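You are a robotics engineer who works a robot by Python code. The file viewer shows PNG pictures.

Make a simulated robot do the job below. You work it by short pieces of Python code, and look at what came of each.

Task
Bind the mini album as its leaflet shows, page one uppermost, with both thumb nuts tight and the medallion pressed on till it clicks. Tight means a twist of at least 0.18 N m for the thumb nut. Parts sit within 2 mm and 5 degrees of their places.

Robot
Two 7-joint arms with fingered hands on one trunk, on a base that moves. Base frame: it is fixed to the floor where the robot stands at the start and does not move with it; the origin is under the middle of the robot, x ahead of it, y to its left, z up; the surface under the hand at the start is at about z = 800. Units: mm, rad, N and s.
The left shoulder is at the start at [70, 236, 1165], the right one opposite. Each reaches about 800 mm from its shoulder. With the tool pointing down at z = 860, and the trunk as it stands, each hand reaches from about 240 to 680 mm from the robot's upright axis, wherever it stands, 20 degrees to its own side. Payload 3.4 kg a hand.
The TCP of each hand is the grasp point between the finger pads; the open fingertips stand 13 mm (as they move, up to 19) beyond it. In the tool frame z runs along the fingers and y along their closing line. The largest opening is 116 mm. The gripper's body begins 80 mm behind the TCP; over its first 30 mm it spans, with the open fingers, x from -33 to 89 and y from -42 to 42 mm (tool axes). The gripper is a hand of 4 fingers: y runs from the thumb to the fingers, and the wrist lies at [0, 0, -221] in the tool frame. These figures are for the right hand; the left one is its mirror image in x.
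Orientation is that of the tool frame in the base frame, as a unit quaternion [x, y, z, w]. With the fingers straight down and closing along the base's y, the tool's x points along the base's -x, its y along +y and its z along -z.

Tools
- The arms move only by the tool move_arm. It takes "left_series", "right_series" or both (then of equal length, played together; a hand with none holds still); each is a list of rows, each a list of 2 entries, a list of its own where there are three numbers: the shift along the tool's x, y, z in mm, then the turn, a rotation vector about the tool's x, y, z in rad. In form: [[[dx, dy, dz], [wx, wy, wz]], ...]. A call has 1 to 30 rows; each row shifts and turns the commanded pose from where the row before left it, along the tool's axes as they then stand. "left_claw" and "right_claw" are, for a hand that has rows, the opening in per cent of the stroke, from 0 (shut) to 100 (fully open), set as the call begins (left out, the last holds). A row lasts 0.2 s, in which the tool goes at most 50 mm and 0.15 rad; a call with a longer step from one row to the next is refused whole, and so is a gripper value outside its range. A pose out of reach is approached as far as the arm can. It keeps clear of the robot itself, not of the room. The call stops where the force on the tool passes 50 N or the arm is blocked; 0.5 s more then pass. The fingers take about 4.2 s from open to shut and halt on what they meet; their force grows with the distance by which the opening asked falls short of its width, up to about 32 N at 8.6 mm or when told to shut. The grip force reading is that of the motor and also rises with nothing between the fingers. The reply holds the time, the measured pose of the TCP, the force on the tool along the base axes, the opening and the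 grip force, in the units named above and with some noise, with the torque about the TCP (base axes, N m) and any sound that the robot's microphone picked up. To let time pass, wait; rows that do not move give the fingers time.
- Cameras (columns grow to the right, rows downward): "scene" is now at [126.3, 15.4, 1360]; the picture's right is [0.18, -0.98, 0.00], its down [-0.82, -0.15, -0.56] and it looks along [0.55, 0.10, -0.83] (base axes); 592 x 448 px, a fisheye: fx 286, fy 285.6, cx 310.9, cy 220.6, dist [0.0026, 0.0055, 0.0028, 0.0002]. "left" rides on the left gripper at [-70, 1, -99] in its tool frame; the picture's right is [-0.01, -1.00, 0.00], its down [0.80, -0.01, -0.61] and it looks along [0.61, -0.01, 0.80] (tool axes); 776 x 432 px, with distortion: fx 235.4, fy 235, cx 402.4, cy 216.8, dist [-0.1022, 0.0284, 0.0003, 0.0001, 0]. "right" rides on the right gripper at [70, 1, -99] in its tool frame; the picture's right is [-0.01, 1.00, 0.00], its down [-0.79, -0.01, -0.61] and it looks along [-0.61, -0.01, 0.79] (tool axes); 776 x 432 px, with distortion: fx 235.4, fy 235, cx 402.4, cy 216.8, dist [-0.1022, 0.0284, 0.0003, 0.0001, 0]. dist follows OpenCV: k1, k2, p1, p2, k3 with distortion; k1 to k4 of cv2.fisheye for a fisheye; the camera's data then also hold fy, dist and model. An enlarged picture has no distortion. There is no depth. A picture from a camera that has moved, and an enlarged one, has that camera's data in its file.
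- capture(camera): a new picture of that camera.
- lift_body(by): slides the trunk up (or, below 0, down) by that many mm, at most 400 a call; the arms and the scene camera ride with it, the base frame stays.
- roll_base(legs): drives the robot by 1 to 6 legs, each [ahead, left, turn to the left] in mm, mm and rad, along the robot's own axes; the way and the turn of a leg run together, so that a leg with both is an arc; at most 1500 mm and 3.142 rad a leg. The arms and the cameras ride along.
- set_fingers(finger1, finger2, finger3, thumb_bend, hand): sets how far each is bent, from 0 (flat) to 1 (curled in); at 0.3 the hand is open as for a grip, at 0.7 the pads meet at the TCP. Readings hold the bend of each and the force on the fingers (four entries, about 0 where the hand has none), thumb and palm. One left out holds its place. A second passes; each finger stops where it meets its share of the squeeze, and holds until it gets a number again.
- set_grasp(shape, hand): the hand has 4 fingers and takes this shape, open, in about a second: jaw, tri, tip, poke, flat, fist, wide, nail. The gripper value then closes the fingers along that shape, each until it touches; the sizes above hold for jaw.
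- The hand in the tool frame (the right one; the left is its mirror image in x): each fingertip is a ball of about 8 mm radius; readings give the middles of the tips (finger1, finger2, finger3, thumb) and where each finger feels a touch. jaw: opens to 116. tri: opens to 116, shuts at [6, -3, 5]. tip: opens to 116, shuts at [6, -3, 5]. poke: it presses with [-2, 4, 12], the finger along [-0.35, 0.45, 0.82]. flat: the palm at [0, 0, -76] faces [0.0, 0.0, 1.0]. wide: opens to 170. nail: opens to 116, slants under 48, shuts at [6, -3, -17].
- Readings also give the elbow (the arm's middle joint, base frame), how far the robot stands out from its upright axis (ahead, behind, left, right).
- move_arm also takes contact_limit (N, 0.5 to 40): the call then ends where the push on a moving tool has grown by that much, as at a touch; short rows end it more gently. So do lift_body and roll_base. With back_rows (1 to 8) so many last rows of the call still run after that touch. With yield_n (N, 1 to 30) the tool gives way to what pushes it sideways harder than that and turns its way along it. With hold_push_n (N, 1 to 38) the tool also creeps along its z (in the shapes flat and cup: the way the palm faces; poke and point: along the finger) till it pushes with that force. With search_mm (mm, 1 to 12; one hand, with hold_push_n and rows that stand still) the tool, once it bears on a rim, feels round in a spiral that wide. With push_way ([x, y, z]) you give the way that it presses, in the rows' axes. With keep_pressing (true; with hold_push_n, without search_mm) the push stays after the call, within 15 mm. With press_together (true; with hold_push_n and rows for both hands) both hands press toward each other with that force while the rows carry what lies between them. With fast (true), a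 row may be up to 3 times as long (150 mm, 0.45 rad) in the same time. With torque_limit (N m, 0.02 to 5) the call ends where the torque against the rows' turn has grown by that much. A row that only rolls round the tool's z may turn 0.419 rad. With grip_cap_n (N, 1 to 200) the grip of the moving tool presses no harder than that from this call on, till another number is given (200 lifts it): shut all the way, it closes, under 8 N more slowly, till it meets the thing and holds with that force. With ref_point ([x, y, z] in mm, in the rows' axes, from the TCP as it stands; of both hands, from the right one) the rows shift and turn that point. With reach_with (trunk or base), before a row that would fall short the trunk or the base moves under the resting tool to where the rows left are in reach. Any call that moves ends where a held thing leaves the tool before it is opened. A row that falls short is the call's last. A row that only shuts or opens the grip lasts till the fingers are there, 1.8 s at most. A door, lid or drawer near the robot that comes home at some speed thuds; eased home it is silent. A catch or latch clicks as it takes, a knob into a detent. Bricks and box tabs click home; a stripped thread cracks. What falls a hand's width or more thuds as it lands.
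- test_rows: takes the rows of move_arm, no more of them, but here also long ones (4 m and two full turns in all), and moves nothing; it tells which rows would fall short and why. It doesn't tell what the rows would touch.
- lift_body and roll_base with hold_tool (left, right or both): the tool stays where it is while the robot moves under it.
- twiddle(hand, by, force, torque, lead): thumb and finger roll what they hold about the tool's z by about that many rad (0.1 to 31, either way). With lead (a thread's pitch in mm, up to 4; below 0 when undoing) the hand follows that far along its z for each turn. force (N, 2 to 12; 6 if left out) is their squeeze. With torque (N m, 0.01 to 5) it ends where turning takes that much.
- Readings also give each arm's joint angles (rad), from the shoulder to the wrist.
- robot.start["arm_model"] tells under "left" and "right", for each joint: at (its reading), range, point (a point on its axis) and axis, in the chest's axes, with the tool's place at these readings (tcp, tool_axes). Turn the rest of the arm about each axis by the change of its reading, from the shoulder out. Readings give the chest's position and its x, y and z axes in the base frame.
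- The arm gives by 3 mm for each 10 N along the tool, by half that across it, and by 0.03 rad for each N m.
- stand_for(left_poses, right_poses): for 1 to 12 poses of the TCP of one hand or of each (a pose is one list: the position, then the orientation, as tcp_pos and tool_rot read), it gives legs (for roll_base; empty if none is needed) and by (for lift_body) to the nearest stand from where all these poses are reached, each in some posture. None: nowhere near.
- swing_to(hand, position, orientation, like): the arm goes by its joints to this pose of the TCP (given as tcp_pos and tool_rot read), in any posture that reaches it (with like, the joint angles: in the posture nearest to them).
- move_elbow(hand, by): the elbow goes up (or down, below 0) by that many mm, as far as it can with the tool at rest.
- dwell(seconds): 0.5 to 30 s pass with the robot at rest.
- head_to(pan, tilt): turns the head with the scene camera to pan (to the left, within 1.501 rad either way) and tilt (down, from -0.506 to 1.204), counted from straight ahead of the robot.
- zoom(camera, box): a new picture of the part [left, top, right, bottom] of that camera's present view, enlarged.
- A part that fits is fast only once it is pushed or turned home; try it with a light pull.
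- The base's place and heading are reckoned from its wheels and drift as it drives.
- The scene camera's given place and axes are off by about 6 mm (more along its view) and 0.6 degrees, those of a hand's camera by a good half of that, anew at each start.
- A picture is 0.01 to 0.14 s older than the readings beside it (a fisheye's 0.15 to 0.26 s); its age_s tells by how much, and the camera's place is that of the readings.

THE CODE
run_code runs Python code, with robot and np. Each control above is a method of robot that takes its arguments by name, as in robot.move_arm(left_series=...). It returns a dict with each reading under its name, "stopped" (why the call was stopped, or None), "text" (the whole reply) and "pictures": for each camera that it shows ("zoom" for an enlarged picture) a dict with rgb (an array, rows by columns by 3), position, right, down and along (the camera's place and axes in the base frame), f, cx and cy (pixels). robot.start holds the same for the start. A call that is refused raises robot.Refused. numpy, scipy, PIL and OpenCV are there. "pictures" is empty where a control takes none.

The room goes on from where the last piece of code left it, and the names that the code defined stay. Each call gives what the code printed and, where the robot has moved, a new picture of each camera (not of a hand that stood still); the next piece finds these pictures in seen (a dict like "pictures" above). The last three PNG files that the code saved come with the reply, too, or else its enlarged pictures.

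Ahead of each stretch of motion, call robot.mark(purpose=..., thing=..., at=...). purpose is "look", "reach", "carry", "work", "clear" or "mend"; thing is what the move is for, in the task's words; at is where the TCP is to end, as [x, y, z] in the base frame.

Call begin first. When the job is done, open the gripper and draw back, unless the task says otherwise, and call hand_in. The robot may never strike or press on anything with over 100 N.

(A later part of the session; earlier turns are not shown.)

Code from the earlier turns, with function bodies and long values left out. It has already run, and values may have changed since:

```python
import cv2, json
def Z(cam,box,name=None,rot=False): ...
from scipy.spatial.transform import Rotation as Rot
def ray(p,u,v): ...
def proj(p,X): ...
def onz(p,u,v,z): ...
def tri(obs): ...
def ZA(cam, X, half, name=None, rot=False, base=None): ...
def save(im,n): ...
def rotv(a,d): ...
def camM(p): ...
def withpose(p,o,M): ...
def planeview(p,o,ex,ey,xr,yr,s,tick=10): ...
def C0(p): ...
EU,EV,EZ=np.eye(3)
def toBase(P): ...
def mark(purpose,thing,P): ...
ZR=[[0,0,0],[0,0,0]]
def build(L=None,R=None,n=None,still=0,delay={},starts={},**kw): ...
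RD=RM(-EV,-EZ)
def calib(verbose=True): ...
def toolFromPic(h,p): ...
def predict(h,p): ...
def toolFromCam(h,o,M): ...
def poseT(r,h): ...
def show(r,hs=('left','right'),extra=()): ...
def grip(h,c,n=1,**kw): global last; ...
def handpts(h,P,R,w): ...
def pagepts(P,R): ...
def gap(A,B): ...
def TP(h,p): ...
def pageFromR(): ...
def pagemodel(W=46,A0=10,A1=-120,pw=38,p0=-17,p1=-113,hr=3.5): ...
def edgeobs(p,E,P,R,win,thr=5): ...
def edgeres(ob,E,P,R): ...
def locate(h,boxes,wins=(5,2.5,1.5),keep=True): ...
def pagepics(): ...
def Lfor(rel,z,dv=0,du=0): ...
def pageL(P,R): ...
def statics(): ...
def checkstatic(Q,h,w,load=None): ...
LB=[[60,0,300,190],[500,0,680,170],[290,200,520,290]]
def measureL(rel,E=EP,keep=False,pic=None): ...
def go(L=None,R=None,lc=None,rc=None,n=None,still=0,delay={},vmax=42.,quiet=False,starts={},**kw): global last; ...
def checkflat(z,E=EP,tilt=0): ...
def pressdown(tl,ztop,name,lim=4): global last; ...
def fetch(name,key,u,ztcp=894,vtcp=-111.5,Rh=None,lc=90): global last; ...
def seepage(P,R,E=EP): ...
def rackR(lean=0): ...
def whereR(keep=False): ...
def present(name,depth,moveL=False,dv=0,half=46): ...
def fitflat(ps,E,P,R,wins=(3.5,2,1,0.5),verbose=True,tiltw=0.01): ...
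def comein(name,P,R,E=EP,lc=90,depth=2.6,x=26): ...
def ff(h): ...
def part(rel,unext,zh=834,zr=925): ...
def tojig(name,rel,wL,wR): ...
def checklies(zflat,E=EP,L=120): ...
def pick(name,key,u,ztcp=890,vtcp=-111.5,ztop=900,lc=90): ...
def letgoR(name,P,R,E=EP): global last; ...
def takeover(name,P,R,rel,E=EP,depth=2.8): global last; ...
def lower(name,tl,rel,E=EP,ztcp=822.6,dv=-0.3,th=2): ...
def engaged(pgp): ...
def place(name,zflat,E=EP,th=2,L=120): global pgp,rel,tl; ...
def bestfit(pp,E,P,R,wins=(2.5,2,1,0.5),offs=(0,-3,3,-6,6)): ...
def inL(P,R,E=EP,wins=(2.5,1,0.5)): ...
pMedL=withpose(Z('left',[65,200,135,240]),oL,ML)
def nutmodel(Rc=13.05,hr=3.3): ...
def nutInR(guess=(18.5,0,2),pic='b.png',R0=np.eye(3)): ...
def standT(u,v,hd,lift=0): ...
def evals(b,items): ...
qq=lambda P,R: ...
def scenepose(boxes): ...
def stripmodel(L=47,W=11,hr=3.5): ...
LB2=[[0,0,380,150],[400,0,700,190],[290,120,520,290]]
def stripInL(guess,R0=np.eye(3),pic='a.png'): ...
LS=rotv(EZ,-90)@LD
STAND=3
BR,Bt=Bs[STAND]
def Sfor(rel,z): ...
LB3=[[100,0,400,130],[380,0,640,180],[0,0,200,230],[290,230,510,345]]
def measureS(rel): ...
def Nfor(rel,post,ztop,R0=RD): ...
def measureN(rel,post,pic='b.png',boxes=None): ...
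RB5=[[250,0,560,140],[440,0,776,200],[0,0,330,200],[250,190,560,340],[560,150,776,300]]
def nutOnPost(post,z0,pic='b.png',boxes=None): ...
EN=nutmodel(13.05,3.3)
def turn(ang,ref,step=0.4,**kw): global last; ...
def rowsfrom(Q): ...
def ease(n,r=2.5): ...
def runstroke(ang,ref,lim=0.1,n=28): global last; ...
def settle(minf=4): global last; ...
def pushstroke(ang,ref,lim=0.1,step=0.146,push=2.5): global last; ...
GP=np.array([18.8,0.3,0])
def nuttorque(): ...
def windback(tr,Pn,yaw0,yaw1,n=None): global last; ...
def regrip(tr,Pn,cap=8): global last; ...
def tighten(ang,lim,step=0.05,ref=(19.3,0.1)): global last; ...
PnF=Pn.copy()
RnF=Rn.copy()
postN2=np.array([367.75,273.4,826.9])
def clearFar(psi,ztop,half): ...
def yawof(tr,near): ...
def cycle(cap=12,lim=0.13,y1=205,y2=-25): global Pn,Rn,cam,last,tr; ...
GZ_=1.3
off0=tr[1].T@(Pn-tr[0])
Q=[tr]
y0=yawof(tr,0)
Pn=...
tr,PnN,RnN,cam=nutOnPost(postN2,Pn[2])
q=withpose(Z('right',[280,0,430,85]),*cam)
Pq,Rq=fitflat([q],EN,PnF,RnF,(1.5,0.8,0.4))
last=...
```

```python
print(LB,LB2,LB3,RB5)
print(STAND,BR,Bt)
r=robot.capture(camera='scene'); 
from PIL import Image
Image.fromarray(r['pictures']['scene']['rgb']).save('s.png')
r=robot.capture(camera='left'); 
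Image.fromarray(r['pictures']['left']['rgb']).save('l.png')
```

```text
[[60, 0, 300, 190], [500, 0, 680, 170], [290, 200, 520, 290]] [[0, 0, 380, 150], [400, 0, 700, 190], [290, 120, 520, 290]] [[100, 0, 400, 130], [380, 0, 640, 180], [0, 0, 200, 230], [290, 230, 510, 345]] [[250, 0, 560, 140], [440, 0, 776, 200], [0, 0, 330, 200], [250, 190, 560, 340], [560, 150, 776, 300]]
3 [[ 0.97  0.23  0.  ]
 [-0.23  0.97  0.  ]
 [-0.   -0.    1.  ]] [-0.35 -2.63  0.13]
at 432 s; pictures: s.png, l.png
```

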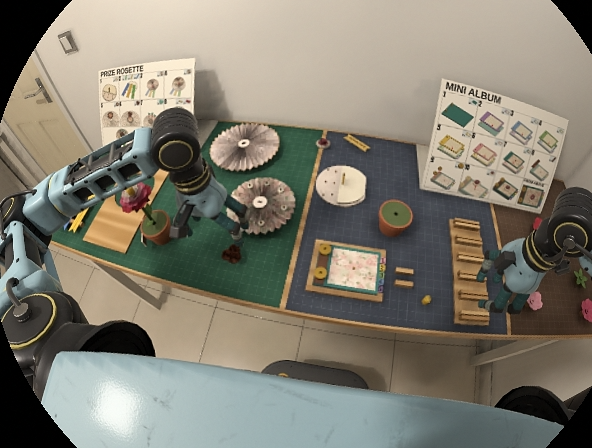

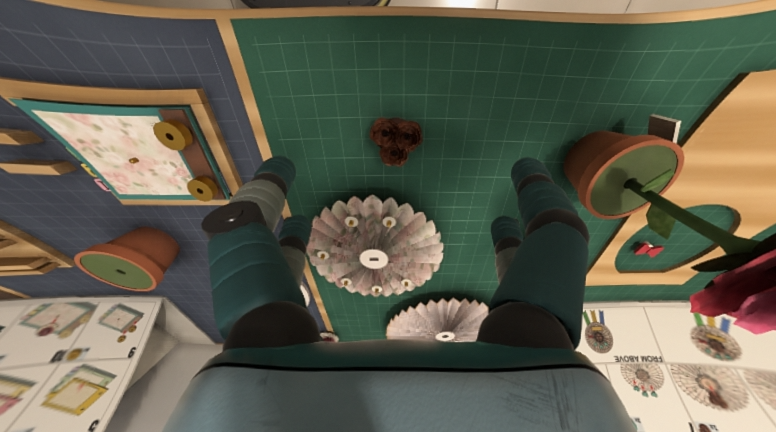

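```python
p=Z('scene',[484,172,550,218],'a.png'); p=Z('scene',[303,125,343,160],'b.png')
Image.fromarray(pMedL['rgb']).save('c.png')
print({k:last[k] for k in last if 'stands' in k or 'base' in k or 'chest' in k})
```

```text
{'stands out': [412.0, 263.0, 553.0, 572.0], 'chest position': [-39.9, 237.9, 1164.2], 'chest axes': [[0.9722, 0.234, -0.0018], [-0.234, 0.9722, 0.0001], [0.0017, 0.0003, 1.0]]}
at 432 s; pictures: a.png, b.png, c.png
```

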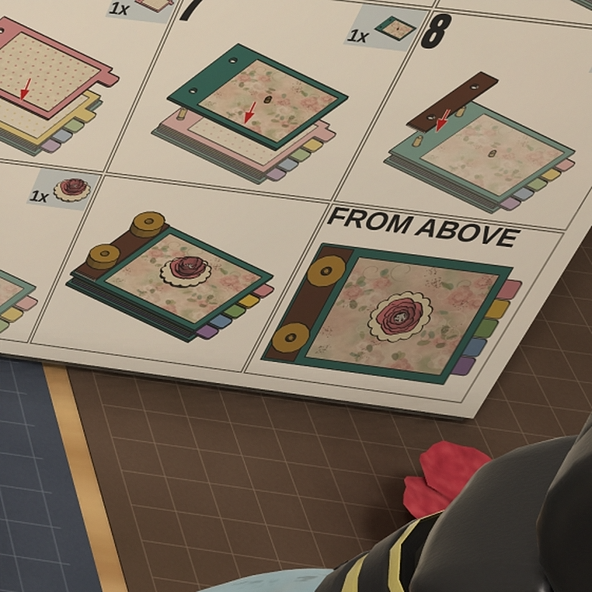

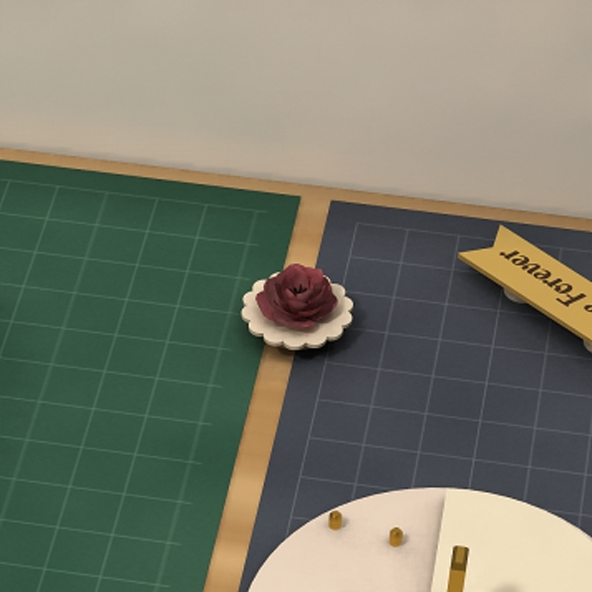

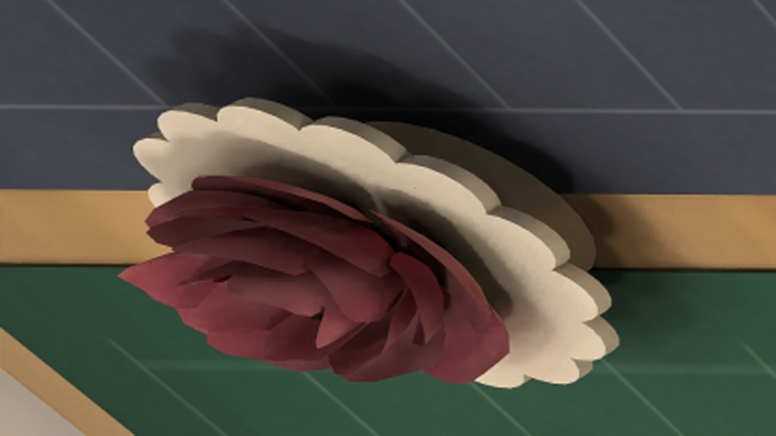

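```python
for h in ('left','right'):
    print(h,[ (k,last[k]) for k in last if k.startswith(h) and 'elbow' in k], BR@np.array(last[h+'_elbow'])+Bt)
ps=robot.capture(camera='scene')['pictures']['scene']
pT=withpose(ps,BR@np.array(ps['position'])+Bt,BR@camM(ps))
print('table edge',onz(pT,285,313,800),onz(pT,400,331,800))
for z in (100,200,300,400): print('base front',onz(pT,316,361,z))
for z in (1150,1200,1250): print('chest front',onz(pT,300,385,z))
print(BR@np.array(last['chest position'])+Bt)
```

```text
left [('left_elbow', [21.0, 749.8, 1120.5])] [ 194.21  721.91 1120.56]
right [('right_elbow', [187.9, -231.7, 1158.1])] [ 128.8  -271.53 1158.24]
table edge [281.74 331.16 800.  ] [281.41  96.59 800.  ]
base front [269.78 254.39 100.  ]
base front [259.51 254.15 200.  ]
base front [249.24 253.91 300.  ]
base front [238.97 253.67 400.  ]
chest front [ 142.49  259.57 1150.  ]
chest front [ 141.99  257.63 1200.  ]
chest front [ 141.48  255.68 1250.  ]
[  16.19  238.12 1164.31]
at 432 s; pictures: none, as the robot has not moved
```

```python
Pm=np.array([778.5,333.3,812.])
def pl(P,R):
    return [float(x) for x in toBase(np.array(P))]+[float(x) for x in Rot.from_matrix(BR.T@R).as_quat()]
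for poses in ([pl(Pm,LS),pl(Pm+[0,0,60],LS)],[pl(Pm,LS),pl(Pm+[0,0,60],LS),pl([396,206,830],LS)]):
    r=robot.stand_for(left_poses=poses);print(r['text'])
for a in (10,20,30):
    R=rotv(EV,-a)@LS
    print(a,R[:,2]); r=robot.stand_for(left_poses=[pl(Pm,R),pl(Pm+[0,0,60],R)]);print(r['text'])
r=robot.capture(camera='right'); Image.fromarray(r['pictures']['right']['rgb']).save('r.png')
for u in (100,130,150,165):
  for lift in (0,-60,-120):
    evals((u,215,0,lift),[('left','med',Pm,LS),('left','medup',Pm+[-20,0,70],LS),('left','stud',np.array([396,206,830.]),LS)])
```

```text
legs: [[300.0, 0.0, 0.0]]
by: 0.0
legs: [[300.0, -75.0, 0.0]]
by: 100.0
10 [ 0.17  0.   -0.98]
legs: [[225.0, -75.0, 0.0]]
by: 0.0
20 [ 0.34  0.   -0.94]
legs: [[225.0, 0.0, 0.0]]
by: 0.0
30 [ 0.5   0.   -0.87]
legs: [[150.0, -75.0, 0.0]]
by: 0.0
stand (100, 215, 0, 0)
  med      [ 1.28  0.05 -1.36  0.49  1.23 -1.4  -1.15] err 0.185 margin 0.45 [ 332.  181. 1105.] [ 623.  123. 1036.]
  medup    [ 1.44 -0.14 -1.31  0.12  1.26 -1.48 -1.31] err 0.100 margin 0.09 [ 341.  212. 1127.] [ 631.  119. 1103.]
  stud     [ 1.35  0.29 -1.78  2.03  1.26 -1.43  0.21] err 0.000 margin 0.49 [ 333.  287. 1103.] [ 296.  -11. 1051.]
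stand (100, 215, 0, -60)
  med      [ 1.38  0.05 -1.36  0.49  1.28 -1.48 -1.15] err 0.143 margin 0.45 [ 337.  182. 1132.] [ 634.  122. 1094.]
  medup    [ 1.56 -0.19 -1.28  0.03  1.26 -1.57 -1.35] err 0.080 margin 0.00 [ 343.  200. 1159.] [ 637.  119. 1163.]
  stud     [ 1.57  0.28 -1.75  2.09  1.48 -1.41  0.24] err 0.000 margin 0.42 [ 341.  286. 1162.] [ 296.  -11. 1111.]
stand (100, 215, 0, -120)
  med      [ 1.5   0.06 -1.41  0.5   1.39 -1.54 -1.15] err 0.118 margin 0.46 [ 340.  182. 1160.] [ 638.  122. 1153.]
  medup    [ 1.66 -0.19 -1.29  0.03  1.29 -1.67 -1.36] err 0.087 margin 0.00 [ 342.  200. 1188.] [ 634.  120. 1222.]
  stud     [ 1.75  0.29 -1.69  2.11  1.69 -1.42  0.22] err 0.000 margin 0.40 [ 337.  288. 1212.] [ 296.  -11. 1171.]
stand (130, 215, 0, 0)
  med      [ 1.27  0.02 -1.33  0.44  1.21 -1.41 -1.16] err 0.097 margin 0.40 [ 331.  173. 1106.] [ 622.  118. 1034.]
  medup    [ 1.4   0.01 -1.34  0.44  1.3  -1.52 -1.16] err 0.000 margin 0.41 [ 341.  213. 1128.] [ 629.  114. 1103.]
  stud     [ 1.36  0.26 -1.81  2.11  1.24 -1.43  0.31] err 0.000 margin 0.41 [ 334.  282. 1103.] [ 266.  -11. 1051.]
stand (130, 215, 0, -60)
  med      [ 1.43 -0.19 -1.26  0.03  1.22 -1.45 -1.35] err 0.064 margin 0.00 [ 339.  199. 1125.] [ 632.  118. 1093.]
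  medup    [ 1.52  0.06 -1.42  0.53  1.42 -1.6  -1.11] err 0.000 margin 0.40 [ 345.  225. 1158.] [ 629.  114. 1163.]
  stud     [ 1.59  0.26 -1.77  2.17  1.47 -1.4   0.35] err 0.000 margin 0.34 [ 342.  279. 1166.] [ 266.  -11. 1111.]
stand (130, 215, 0, -120)
  med      [ 1.54 -0.19 -1.26  0.03  1.25 -1.55 -1.35] err 0.047 margin 0.00 [ 342.  199. 1154.] [ 636.  117. 1153.]
  medup    [ 1.64  0.03 -1.44  0.46  1.48 -1.69 -1.14] err 0.000 margin 0.31 [ 344.  216. 1189.] [ 629.  114. 1223.]
  stud     [ 1.77  0.27 -1.69  2.19  1.69 -1.41  0.33] err 0.000 margin 0.32 [ 337.  282. 1218.] [ 266.  -11. 1171.]
stand (150, 215, 0, 0)
  med      [ 1.32 -0.19 -1.23  0.03  1.16 -1.35 -1.34] err 0.033 margin 0.00 [ 333.  198. 1096.] [ 620.  116. 1034.]
  medup    [ 1.4   0.18 -1.45  0.77  1.39 -1.52 -0.99] err 0.000 margin 0.49 [ 341.  259. 1125.] [ 609.  115. 1103.]
  stud     [ 1.36  0.24 -1.83  2.16  1.23 -1.43  0.39] err 0.000 margin 0.36 [ 335.  276. 1103.] [ 246.  -11. 1051.]
stand (150, 215, 0, -60)
  med      [ 1.39 -0.01 -1.33  0.41  1.27 -1.5  -1.17] err 0.000 margin 0.37 [ 340.  208. 1124.] [ 629.  115. 1093.]
  medup    [ 1.54  0.21 -1.51  0.82  1.51 -1.59 -0.97] err 0.000 margin 0.42 [ 344.  265. 1160.] [ 609.  115. 1163.]
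  stud     [ 1.6   0.23 -1.78  2.22  1.47 -1.39  0.42] err 0.000 margin 0.29 [ 343.  273. 1168.] [ 246.  -11. 1111.]
stand (150, 215, 0, -120)
  med      [ 1.5   0.06 -1.41  0.52  1.4  -1.59 -1.12] err 0.000 margin 0.42 [ 345.  224. 1152.] [ 629.  115. 1153.]
  medup    [ 1.67  0.19 -1.55  0.78  1.61 -1.67 -0.98] err 0.000 margin 0.34 [ 343.  260. 1194.] [ 609.  115. 1223.]
  stud     [ 1.78  0.25 -1.69  2.24  1.7  -1.39  0.4 ] err 0.000 margin 0.27 [ 337.  276. 1222.] [ 246.  -11. 1171.]
stand (165, 215, 0, 0)
  med      [ 1.26  0.04 -1.33  0.51  1.22 -1.41 -1.12] err 0.000 margin 0.44 [ 334.  221. 1091.] [ 614.  115. 1033.]
  medup    [ 1.41  0.26 -1.49  0.93  1.43 -1.51 -0.91] err 0.000 margin 0.50 [ 339.  280. 1126.] [ 594.  115. 1103.]
  stud     [ 1.36  0.22 -1.85  2.19  1.22 -1.43  0.44] err 0.000 margin 0.33 [ 336.  271. 1103.] [ 231.  -10. 1051.]
stand (165, 215, 0, -60)
  med      [ 1.38  0.14 -1.42  0.69  1.36 -1.51 -1.03] err 0.000 margin 0.50 [ 341.  248. 1119.] [ 614.  115. 1093.]
  medup    [ 1.55  0.28 -1.55  0.97  1.55 -1.58 -0.89] err 0.000 margin 0.43 [ 341.  285. 1163.] [ 594.  115. 1163.]
  stud     [ 1.61  0.21 -1.79  2.26  1.46 -1.38  0.48] err 0.000 margin 0.26 [ 344.  266. 1171.] [ 231.  -10. 1111.]
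stand (165, 215, 0, -120)
  med      [ 1.51  0.17 -1.49  0.76  1.48 -1.58 -1.  ] err 0.000 margin 0.43 [ 344.  257. 1153.] [ 614.  115. 1153.]
  medup    [ 1.68  0.27 -1.59  0.94  1.65 -1.65 -0.9 ] err 0.000 margin 0.36 [ 340.  281. 1198.] [ 594.  115. 1223.]
  stud     [ 1.79  0.22 -1.68  2.28  1.7  -1.38  0.45] err 0.000 margin 0.24 [ 337.  270. 1225.] [ 231.  -10. 1171.]
at 432 s; pictures: scene, r.png
```

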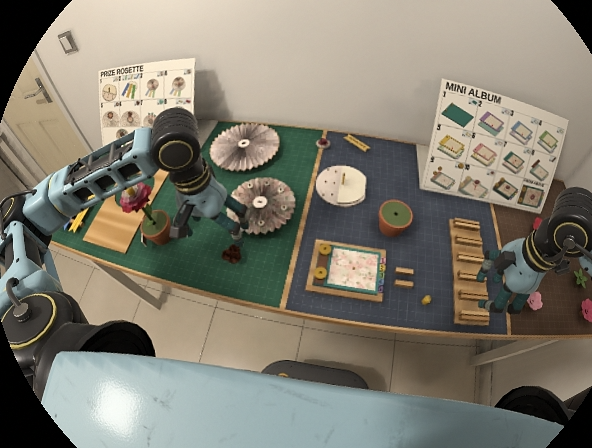

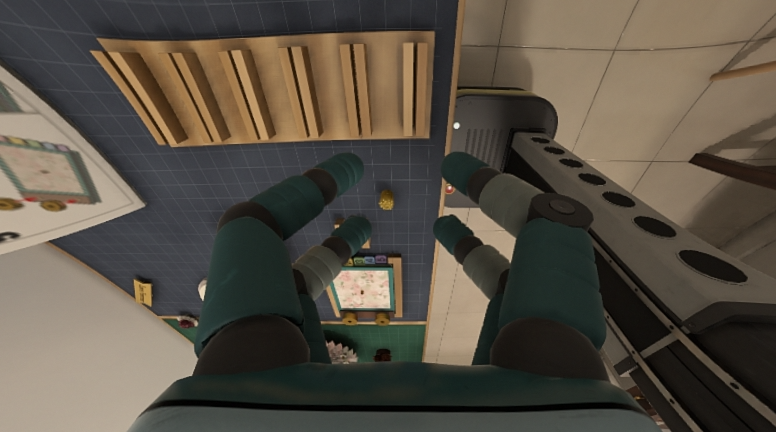

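```python
pr=TP('right',robot.capture(camera='right')['pictures']['right'])
for px in ((560,300),(600,350),(640,400),(700,300),(740,305)):
    o,d=ray(pr,*px)
    print(px,[ (o+d*(v-o[1])/d[1]).round() for v in (140,238,330)])
Pl0,Rl0=poseT(last,'left')
for du,dv in ((152,-23),(170,-23),(185,-23)):
    sh=np.array([du,dv,0.])
    W=[(np.array([750,338,890.])-sh,LS),(np.array([778.5,333.3,850])-sh,LS),(np.array([778.5,333.3,815])-sh,LS),(np.array([778.5,333.3,890])-sh,LS),(np.array([396,206,890])-sh,LS),(np.array([396,206,828])-sh,LS)]
    a,Q=build(L=W,n=28)
    r=robot.test_rows(**a);print(du,dv,r['text'])
```

```text
(560, 300) [array([141., 140., 881.]), array([ 66., 238., 820.]), array([ -5., 330., 763.])]
(600, 350) [array([129., 140., 941.]), array([ 49., 238., 904.]), array([-27., 330., 870.])]
(640, 400) [array([122., 140., 983.]), array([ 39., 238., 962.]), array([-39., 330., 943.])]
(700, 300) [array([-36., 140., 887.]), array([-182.,  238.,  828.]), array([-318.,  330.,  773.])]
(740, 305) [array([-73., 140., 892.]), array([-233.,  238.,  835.]), array([-383.,  330.,  782.])]
152 -23 every row is in reach
left fingertips at the last pose, as now bent (base frame): [[179.0, 219.0, 823.0], [216.0, 228.0, 823.0], [186.0, 351.0, 823.0], [149.0, 343.0, 823.0]]
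170 -23 every row is in reach
left fingertips at the last pose, as now bent (base frame): [[162.0, 214.0, 823.0], [199.0, 223.0, 823.0], [169.0, 346.0, 823.0], [132.0, 338.0, 823.0]]
185 -23 left hand would fall short: row 25 (row 25: the arm would meet the robot's body; short by 20.0 mm and 0.0 rad; another posture of the arm reaches the last pose; with reach_with the robot looks for a place from which the rows are in reach)
left fingertips at the last pose, as now bent (base frame): [[146.0, 211.0, 823.0], [183.0, 220.0, 823.0], [154.0, 343.0, 823.0], [117.0, 335.0, 823.0]]
at 432 s; pictures: scene
```

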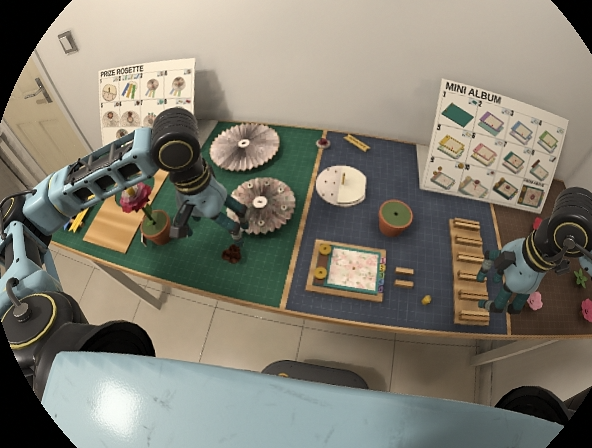

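```python
mark('reach','medallion',np.array([778.5,333.3,816.]))
last=robot.roll_base(legs=[[152,-23,0]]);show(last)
STAND=4
```

```text
t 433.9 stopped: None
  left T [531.6 453.3 921.3] F [-0.7, 0.0, -0.3] Tq [0.0, 0.03, -0.01] w 115.6 grip 0.1 [0.1, 0.1, 0.0, 0.1, 0.0, 0.1] q [ 1.1   1.22 -1.14  2.29  1.44 -1.66 -0.55]
  right T [484.5 -65.5 937.9] F [0.3, 0.1, -0.3] Tq [-0.04, 0.0, -0.01] w 36.3 grip 0.1 [0.1, 0.0, 0.0, 0.0, 0.0, 0.0] q [ 1.29  1.51 -1.31  2.46 -1.59  1.58  0.94]
at 434 s; pictures: scene, right, left
```

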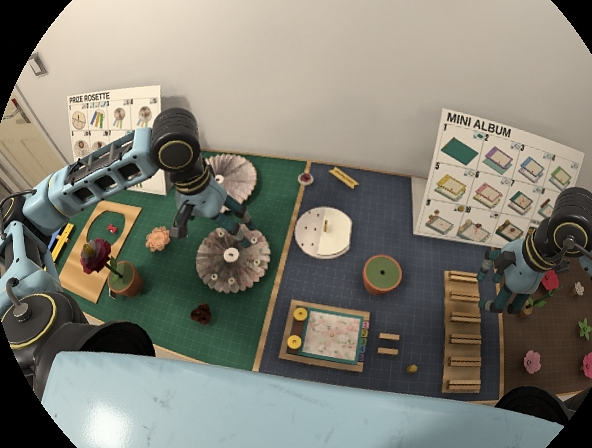

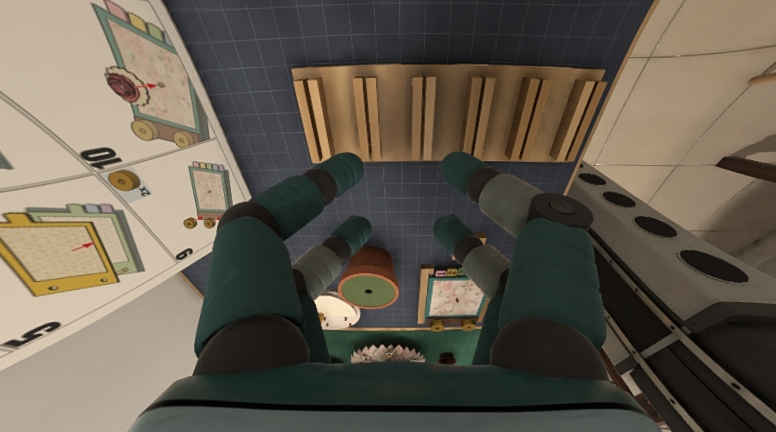

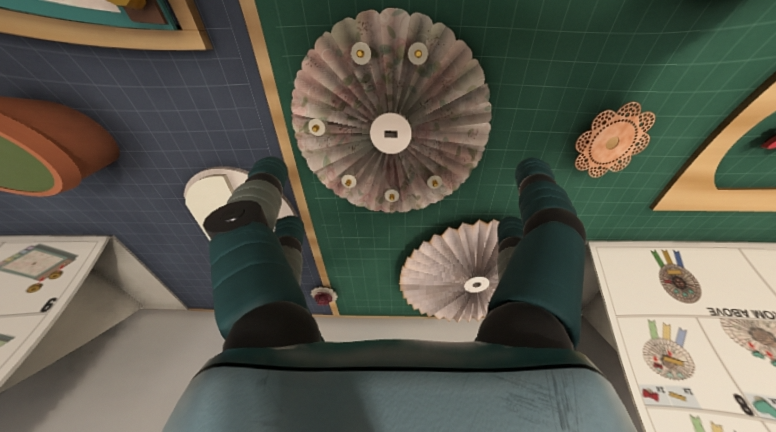

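```python
oR4,MR4,_=locate('right',[[180,0,480,170],[400,0,680,170],[250,150,560,290]],wins=(9,4,2,1.2))
oL4,ML4,_=locate('left',[[0,30,290,200],[0,150,300,310]],wins=(9,4,2,1.2))
XT,Bs=calib(False);BR,Bt=Bs[STAND];print(Bt,np.degrees(np.arctan2(BR[1,0],BR[0,0])))
pMed4=withpose(Z('left',[293,280,353,314],'a.png',rot=True),oL4,ML4)
pStud4=withpose(Z('right',[420,280,496,322],'b.png',rot=True),oR4,MR4)
p=Z('right',[60,30,240,140],'c.png',rot=True)
print(toolFromCam('left',oL4,ML4)[0],poseT(last,'left')[0])
```

```text
grid n 257 mad 0.022 o [ 482.3  -130.89 1033.91]
   tool vs predicted [-1.7   1.87 -0.44] [ 0.11 -0.05  0.06]
   grid n 302 mad 0.033 o [ 459.27  456.14 1024.9 ]
   tool vs predicted [-2.01  2.75  1.95] [-0.    0.01  0.04]
[-1.99 -0.5   0.17] -13.369167506194596
[529.6  455.99 923.18] [529.53 455.6  921.46]
at 434 s; pictures: a.png, b.png, c.png
```

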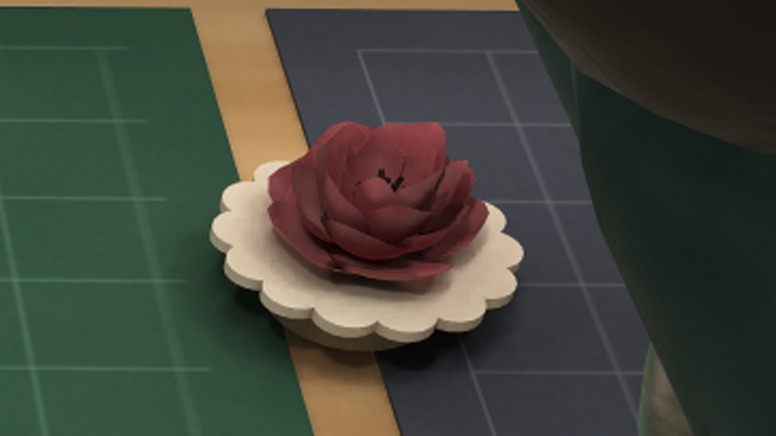

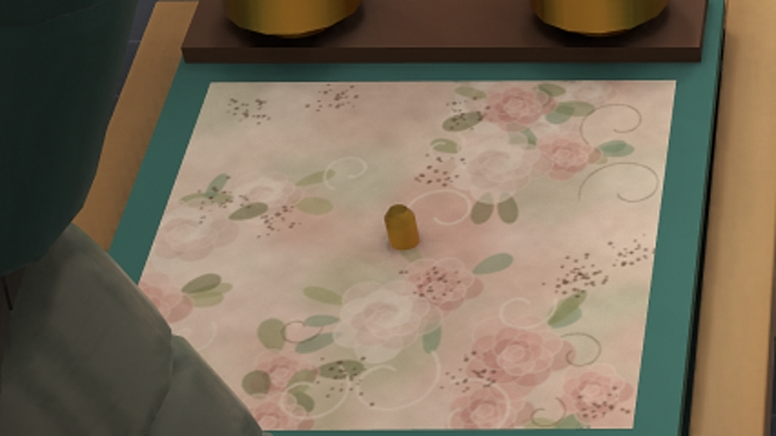

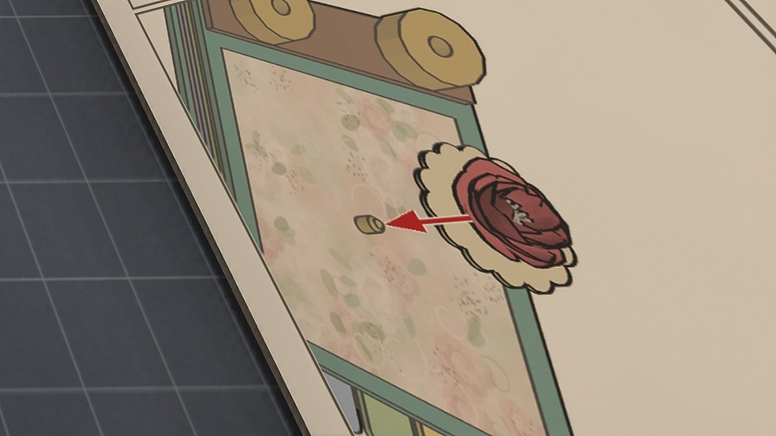

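```python
go(L=[(np.array([720,350,900.]),LS),(np.array([776,334,850.]),LS)],lc=42,starts={'left':toolFromCam('left',oL4,ML4)},vmax=32.,still=1)
print(last['left_fingertips'])
```

```text
t 437.4 stopped: None
  left T [774.5 337.7 849.7] F [0.0, 0.4, 0.2] Tq [0.0, 0.06, -0.03] w 48.5 grip 0.0 [0.0, 0.1, 0.1, 0.1, 0.0, 0.0] q [ 1.28  0.18 -1.26  0.77  1.19 -1.53 -1.02]
   err left [-1.54  3.72 -0.31] [ 0.07 -0.02  0.32]
[[-19.3, 31.6, 4.9], [19.3, 32.2, 4.7], [19.0, -31.8, 4.7], [-18.5, -31.6, 3.9]]
at 437 s; pictures: scene, left
```

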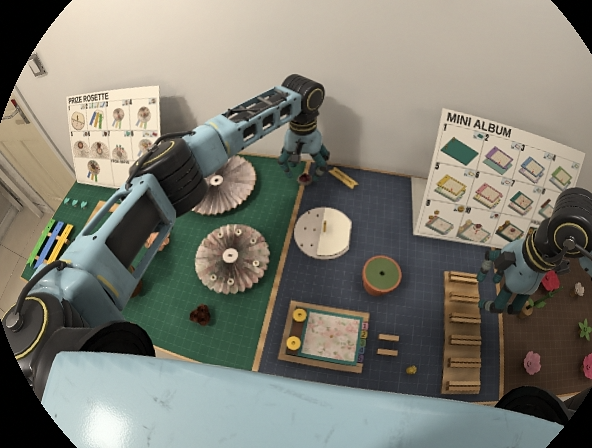

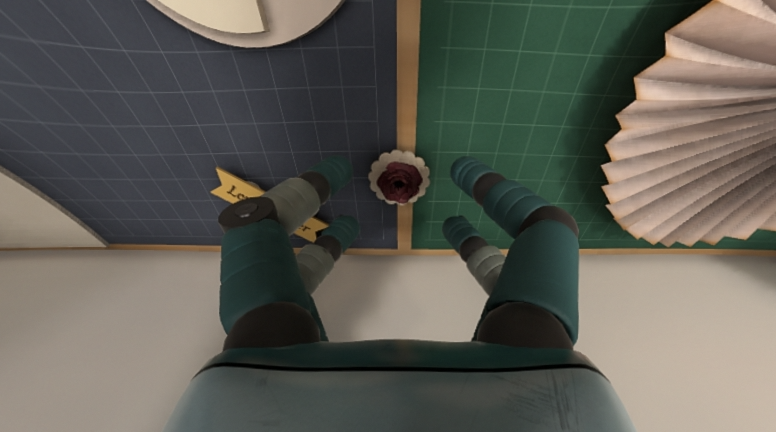

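```python
LB5=[[0,0,230,200],[160,20,400,170],[280,130,420,250]]
o5,M5,_=locate('left',LB5,wins=(6,3,1.5,1.2))
pMed5=withpose(Z('left',[335,141,465,213],'a.png'),o5,M5)
P5,R5=toolFromCam('left',o5,M5);print(P5,np.degrees(Rot.from_matrix(R5@LS.T).as_rotvec()))
ims=[]
for z in (808.,809.,810.):
    ims.append(np.hstack([planeview(p,[778.5,333.3,z],-EV,-EU,(-28,28),(-28,28),7,10) for p in (pMed5,pMed4,pMedL)]))
save(np.vstack(ims),'b.png')
```

```text
grid n 165 mad 0.022 o [703.8  335.7  951.34]
   tool vs predicted [-0.13 -2.1   0.06] [ 0.01 -0.05 -0.16]
[774.33 335.61 849.76] [ 0.07 -0.06  0.16]
at 437 s; pictures: a.png, b.png
```

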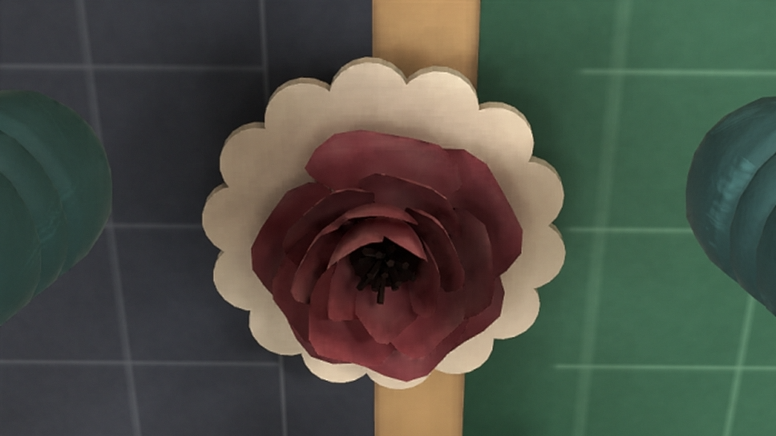

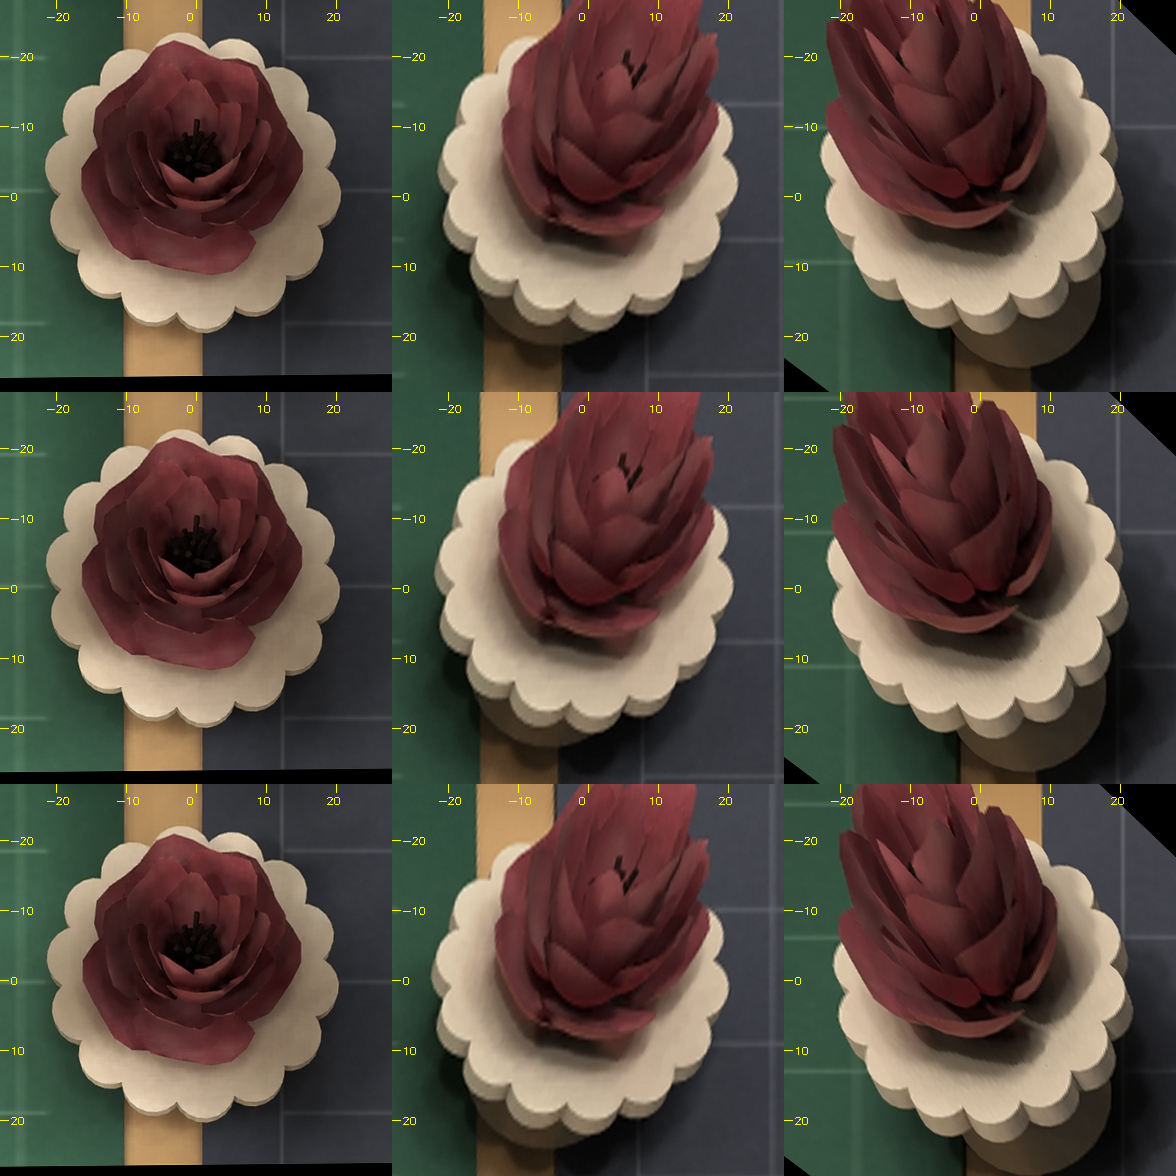

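```python
N5=[(330,88),(408,83),(478,109),(531,157),(552,223),(538,289),(494,339),(436,367),(366,374),(302,355),(250,310),(222,251),(229,185),(264,126)]
H,W=pMed4['rgb'].shape[:2];print(H,W)
for a,b in (((408,83),(376,322)),((330,88),(439,317)),((478,109),(313,313)),((264,126),(484,297)),((531,157),(262,290))):
    print(tri([(pMed5,*a),(pMed4,W-1-b[0],H-1-b[1])]))
X=np.array([onz(pMed5,*n,809.6) for n in N5]);c=X.mean(0);print(c,np.hypot(*(X-c)[:,:2].T).round(1),np.degrees(np.arctan2((X-c)[:,1],(X-c)[:,0])).round(1))
```

```text
436 776
(array([761.26, 336.34, 809.59]), [0.04, 0.04])
(array([761.68, 328.03, 810.16]), [0.06, 0.06])
(array([764.48, 343.95, 808.66]), [0.02, 0.02])
(array([766.16, 320.88, 810.1 ]), [0.21, 0.21])
(array([770.03, 349.94, 808.43]), [0.22, 0.22])
[779.83 333.94 809.6 ] [18.9 18.7 18.6 19.  19.1 19.1 18.9 18.8 19.  19.1 18.9 19.1 18.8 19. ] [-161.5  172.8  147.6  122.4   96.3   69.9   44.    19.3   -7.3  -32.3  -58.8  -84.3 -110.2 -135.5]
at 437 s; pictures: none, as the robot has not moved
```

```python
def mkEM(c=16.3,r=4.72):
    E=[]
    for k in range(14):
        a=2*np.pi*k/14
        for t in np.radians(np.linspace(-50,50,9)):
            E.append((c*np.cos(a)+r*np.cos(a+t),c*np.sin(a)+r*np.sin(a+t),np.cos(a+t),np.sin(a+t),1))
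    return np.array(E)
EM=mkEM()
Pmed=np.array([779.83,333.94,809.6]);Rmed=rotv(EZ,5.8)
def drawE(p,E,P,R):
    im=p['rgb'].copy()
    for u,v in proj(p,P+E[:,:2]@R[:,:2].T): cv2.circle(im,(int(round(u)),int(round(v))),1,(0,255,255),-1)
    return im
for ps in ([pMed5],[pMed5,pMed4],[pMed5,pMedL],[pMed5,pMed4,pMedL]):
    P,R=fitflat(ps,EM,Pmed,Rmed,wins=(0.8,0.5,0.35));print(P,np.degrees(Rot.from_matrix(R).as_rotvec()))
save(np.vstack([drawE(p,EM,P,R) for p in (pMed5,pMed4,pMedL)]),'a.png')
```

```text
fit mad 0.024 True {1: (122, -0.0)}
[780.01 333.81 809.41] [0.01 0.11 5.78]
   fit mad 0.061 True {1: (220, -0.02)}
[779.91 333.88 809.67] [-0.04  0.33  5.59]
   fit mad 0.049 True {1: (220, -0.01)}
[779.95 333.86 809.45] [-0.08  0.1   5.74]
   fit mad 0.083 True {1: (312, -0.02)}
[779.96 333.85 809.53] [0.1  0.14 5.77]
at 437 s; pictures: a.png
```

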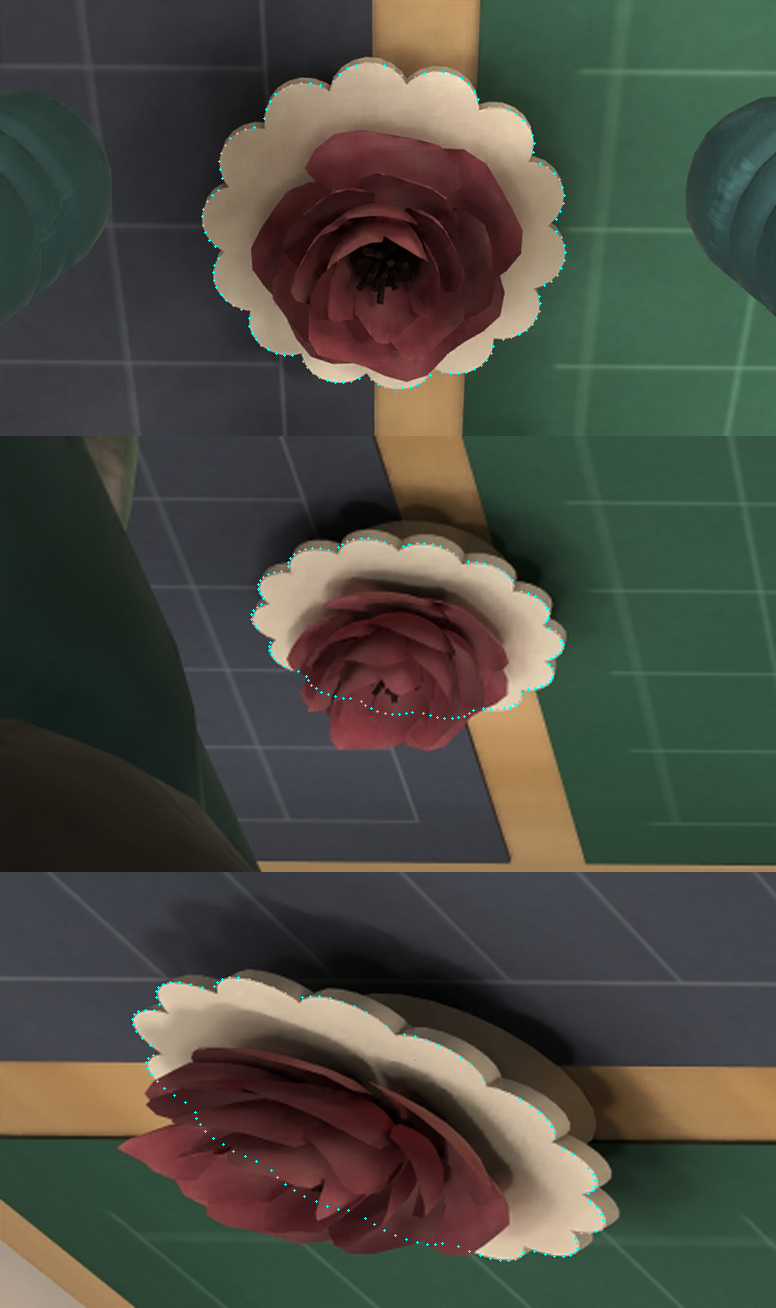

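```python
Pmed=np.array([780.0,333.85,809.5]);Rmed=rotv(EZ,5.78)
print('base radius',[np.hypot(*(onz(pMedL,*q,800)-Pmed)[:2]).round(1) for q in ((500,148),(560,192),(594,240))])
Pg=np.array([780.0,333.85,815.5])
go(L=[(Pg+[0,0,14],LS),(Pg,LS,6.)],starts={'left':(P5,R5)},vmax=9.,contact_limit=5)
o6,M6,_=locate('left',[[0,0,230,200],[160,0,400,160]],wins=(4,2,1.2))
P6,R6=toolFromCam('left',o6,M6);print(P6,np.degrees(Rot.from_matrix(R6@LS.T).as_rotvec()),'med in tool',R6.T@(Pmed-P6))
pMed6=withpose(Z('left',[290,130,510,270],'a.png'),o6,M6);print(last['left_fingertips'])
```

```text
base radius [np.float64(13.6), np.float64(12.8), np.float64(12.3)]
t 439.6 stopped: None
  left T [781.5 335.1 816.4] F [0.5, -0.5, 0.1] Tq [0.04, -0.01, 0.04] w 48.5 grip 0.0 [0.1, 0.0, 0.0, 0.1, 0.1, 0.1] q [ 1.26  0.07 -1.27  0.55  1.17 -1.44 -1.12]
   err left [1.47 1.2  0.87] [ 0.21  0.08 -0.25]
   grid n 103 mad 0.018 o [711.75 334.61 917.3 ]
   tool vs predicted [ 0.4  -0.89 -0.93] [-0.08  0.08  0.05]
[781.87 334.16 815.44] [ 0.13  0.17 -0.21] med in tool [-1.85  0.33  5.94]
[[-19.3, 31.6, 4.9], [19.3, 32.2, 4.7], [19.0, -31.8, 4.7], [-18.5, -31.6, 3.9]]
at 440 s; pictures: scene, left, a.png
```

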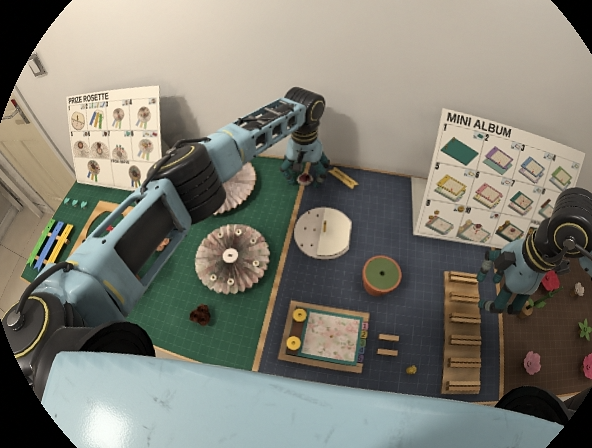

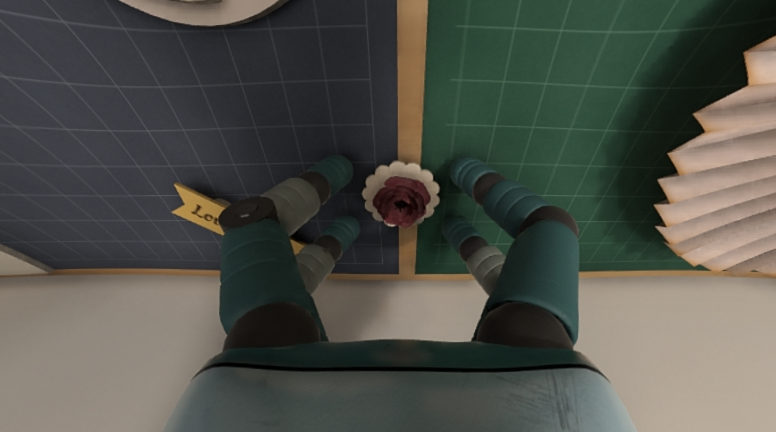

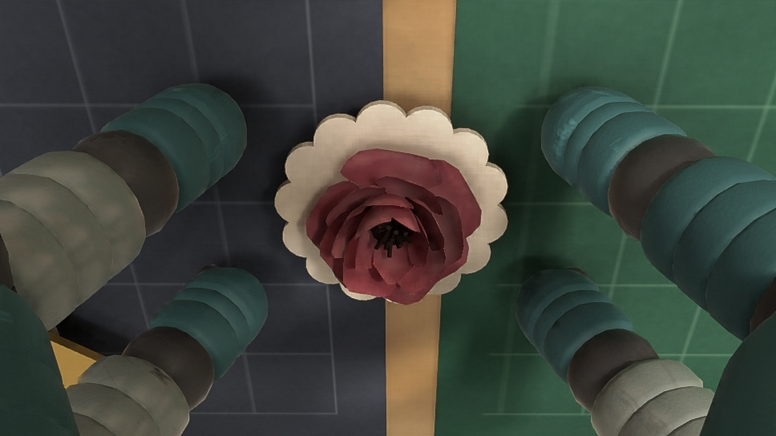

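```python
last=robot.move_arm(left_series=[[[-1.6,0.3,0],[0,0,0]]]+[ZR]*10,left_claw=0,grip_cap_n=20);show(last,['left'],extra=('left_fingertips',))
print([ (k,last[k]) for k in last if k.startswith('left') and 'touch' in k])
def medInTool(P0=None,R0=None,name='a.png',wins=(2,1,0.5,0.35)):
    p=withpose(Z('left',[330,155,474,240]),*XT['left'])
    P,R=fitflat([p],EM,P0,R0,wins=wins)
    save(drawE(p,EM,P,R),name)
    print('med in tool',P,'tilt',np.degrees(R[:2,2]),'yaw',np.degrees(np.arctan2(R[1,0],R[0,0])))
    return P,R
Pt,Rt=medInTool(np.array([0,0,6.]),R6.T@Rmed)
p=Z('left',[290,130,510,270],'b.png')
```

```text
t 441.8 stopped: None
  left T [779.1 333.4 817.7] F [0.4, -0.2, 4.9] Tq [0.01, 0.04, -0.02] w 17.1 grip 20.5 [32.6, 27.0, 27.6, 0.1, 19.4, 0.1] q [ 1.25  0.09 -1.27  0.59  1.17 -1.45 -1.1 ]
  * left_mean force [0.11, -0.12, 2.01]
  * left_touch [[-15.1, 11.8, 10.2], [14.9, 11.6, 9.9], [15.5, -13.3, 9.7], [-15.2, -13.1, 10.3]]
  * right_mean force [0.03, 0.09, 0.05]
   left_fingertips [[-19.2, 11.5, 3.0], [19.0, 11.3, 2.8], [19.0, -13.0, 2.3], [-18.6, -12.4, 2.2]]
[('left_touch', [[-15.1, 11.8, 10.2], [14.9, 11.6, 9.9], [15.5, -13.3, 9.7], [-15.2, -13.1, 10.3]])]
   fit mad 0.114 False {1: (48, 0.0)}
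med in tool [ 0.85 -0.36  9.06] tilt [ 0.01 -1.23] yaw -3.5877059947446157
at 442 s; pictures: scene, left, a.png, b.png
```

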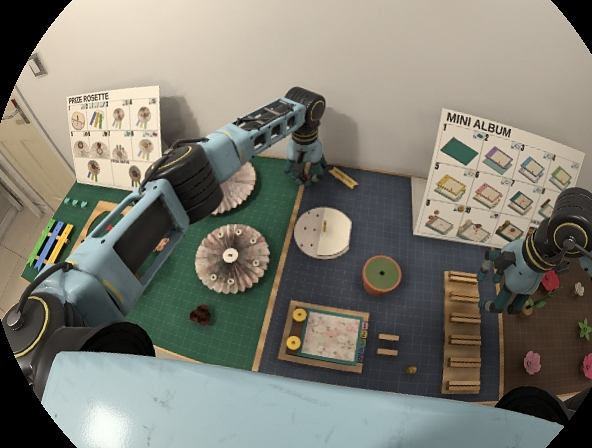

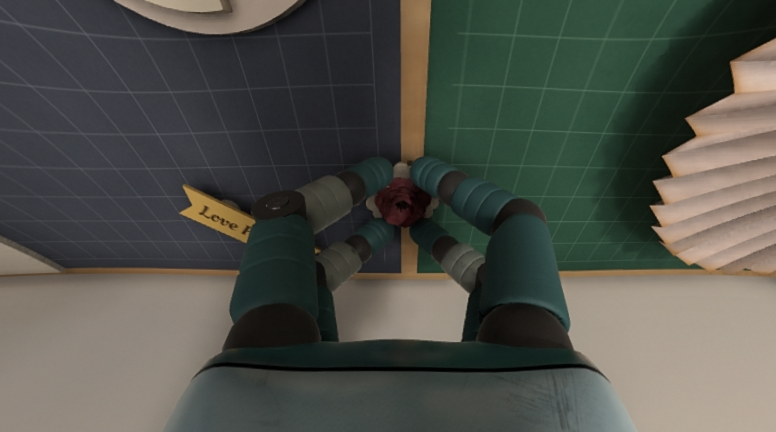

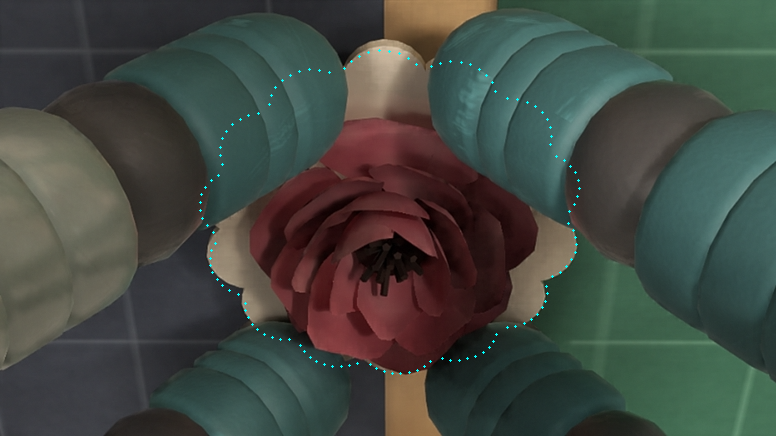

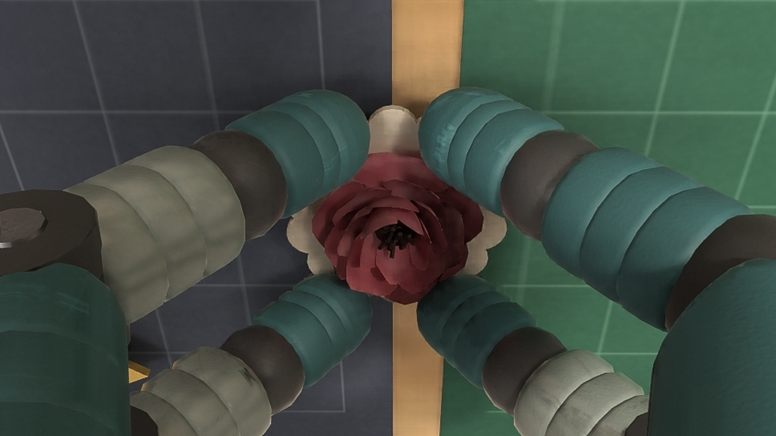

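```python
o7,M7,_=locate('left',[[0,0,230,200],[160,0,400,160]],wins=(4,2,1.2),keep=False)
P7,R7=toolFromCam('left',o7,M7);print(P7,np.degrees(Rot.from_matrix(R7@LS.T).as_rotvec()),'orig med in tool',R7.T@(Pmed-P7))
p=withpose(Z('left',[330,155,474,240]),o7,M7)
save(drawE(p,EM,Pmed,Rmed),'a.png')
p=Z('scene',[280,150,335,200],'b.png')
p=ZA('right',toBase(Pmed),16,'c.png',rot=True)
r=robot.capture(camera='left');show(r,['left'],extra=('left_fingertips',))
```

```text
grid n 103 mad 0.021 o [708.98 333.21 919.69]
   tool vs predicted [ 0.34 -0.78  0.33] [ 0.02  0.03 -0.04]
[779.45 332.65 818.07] [ 0.12 -0.03 -0.29] orig med in tool [ 0.54 -1.19  8.58]
t None stopped: None
Traceback (most recent call last):
  File "code124", line 7, in <module>
    r=robot.capture(camera='left');show(r,['left'],extra=('left_fingertips',))
                                   ~~~~^^^^^^^^^^^^^^^^^^^^^^^^^^^^^^^^^^^^^^^
  File "code25", line 9, in show
    print(' ',h,'T',poseT(r,h)[0].round(1),'F',r[h+'_force'],'Tq',r[h+'_torque'],'w',r[h+'_width'],'grip',r[h+'_finger_force'],r[h+'_finger forces'],'q',np.round(r[h+'_joint angles'],2))
                                               ~^^^^^^^^^^^^
KeyError: 'left_force'
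at 442 s; pictures: a.png, b.png, c.png
```

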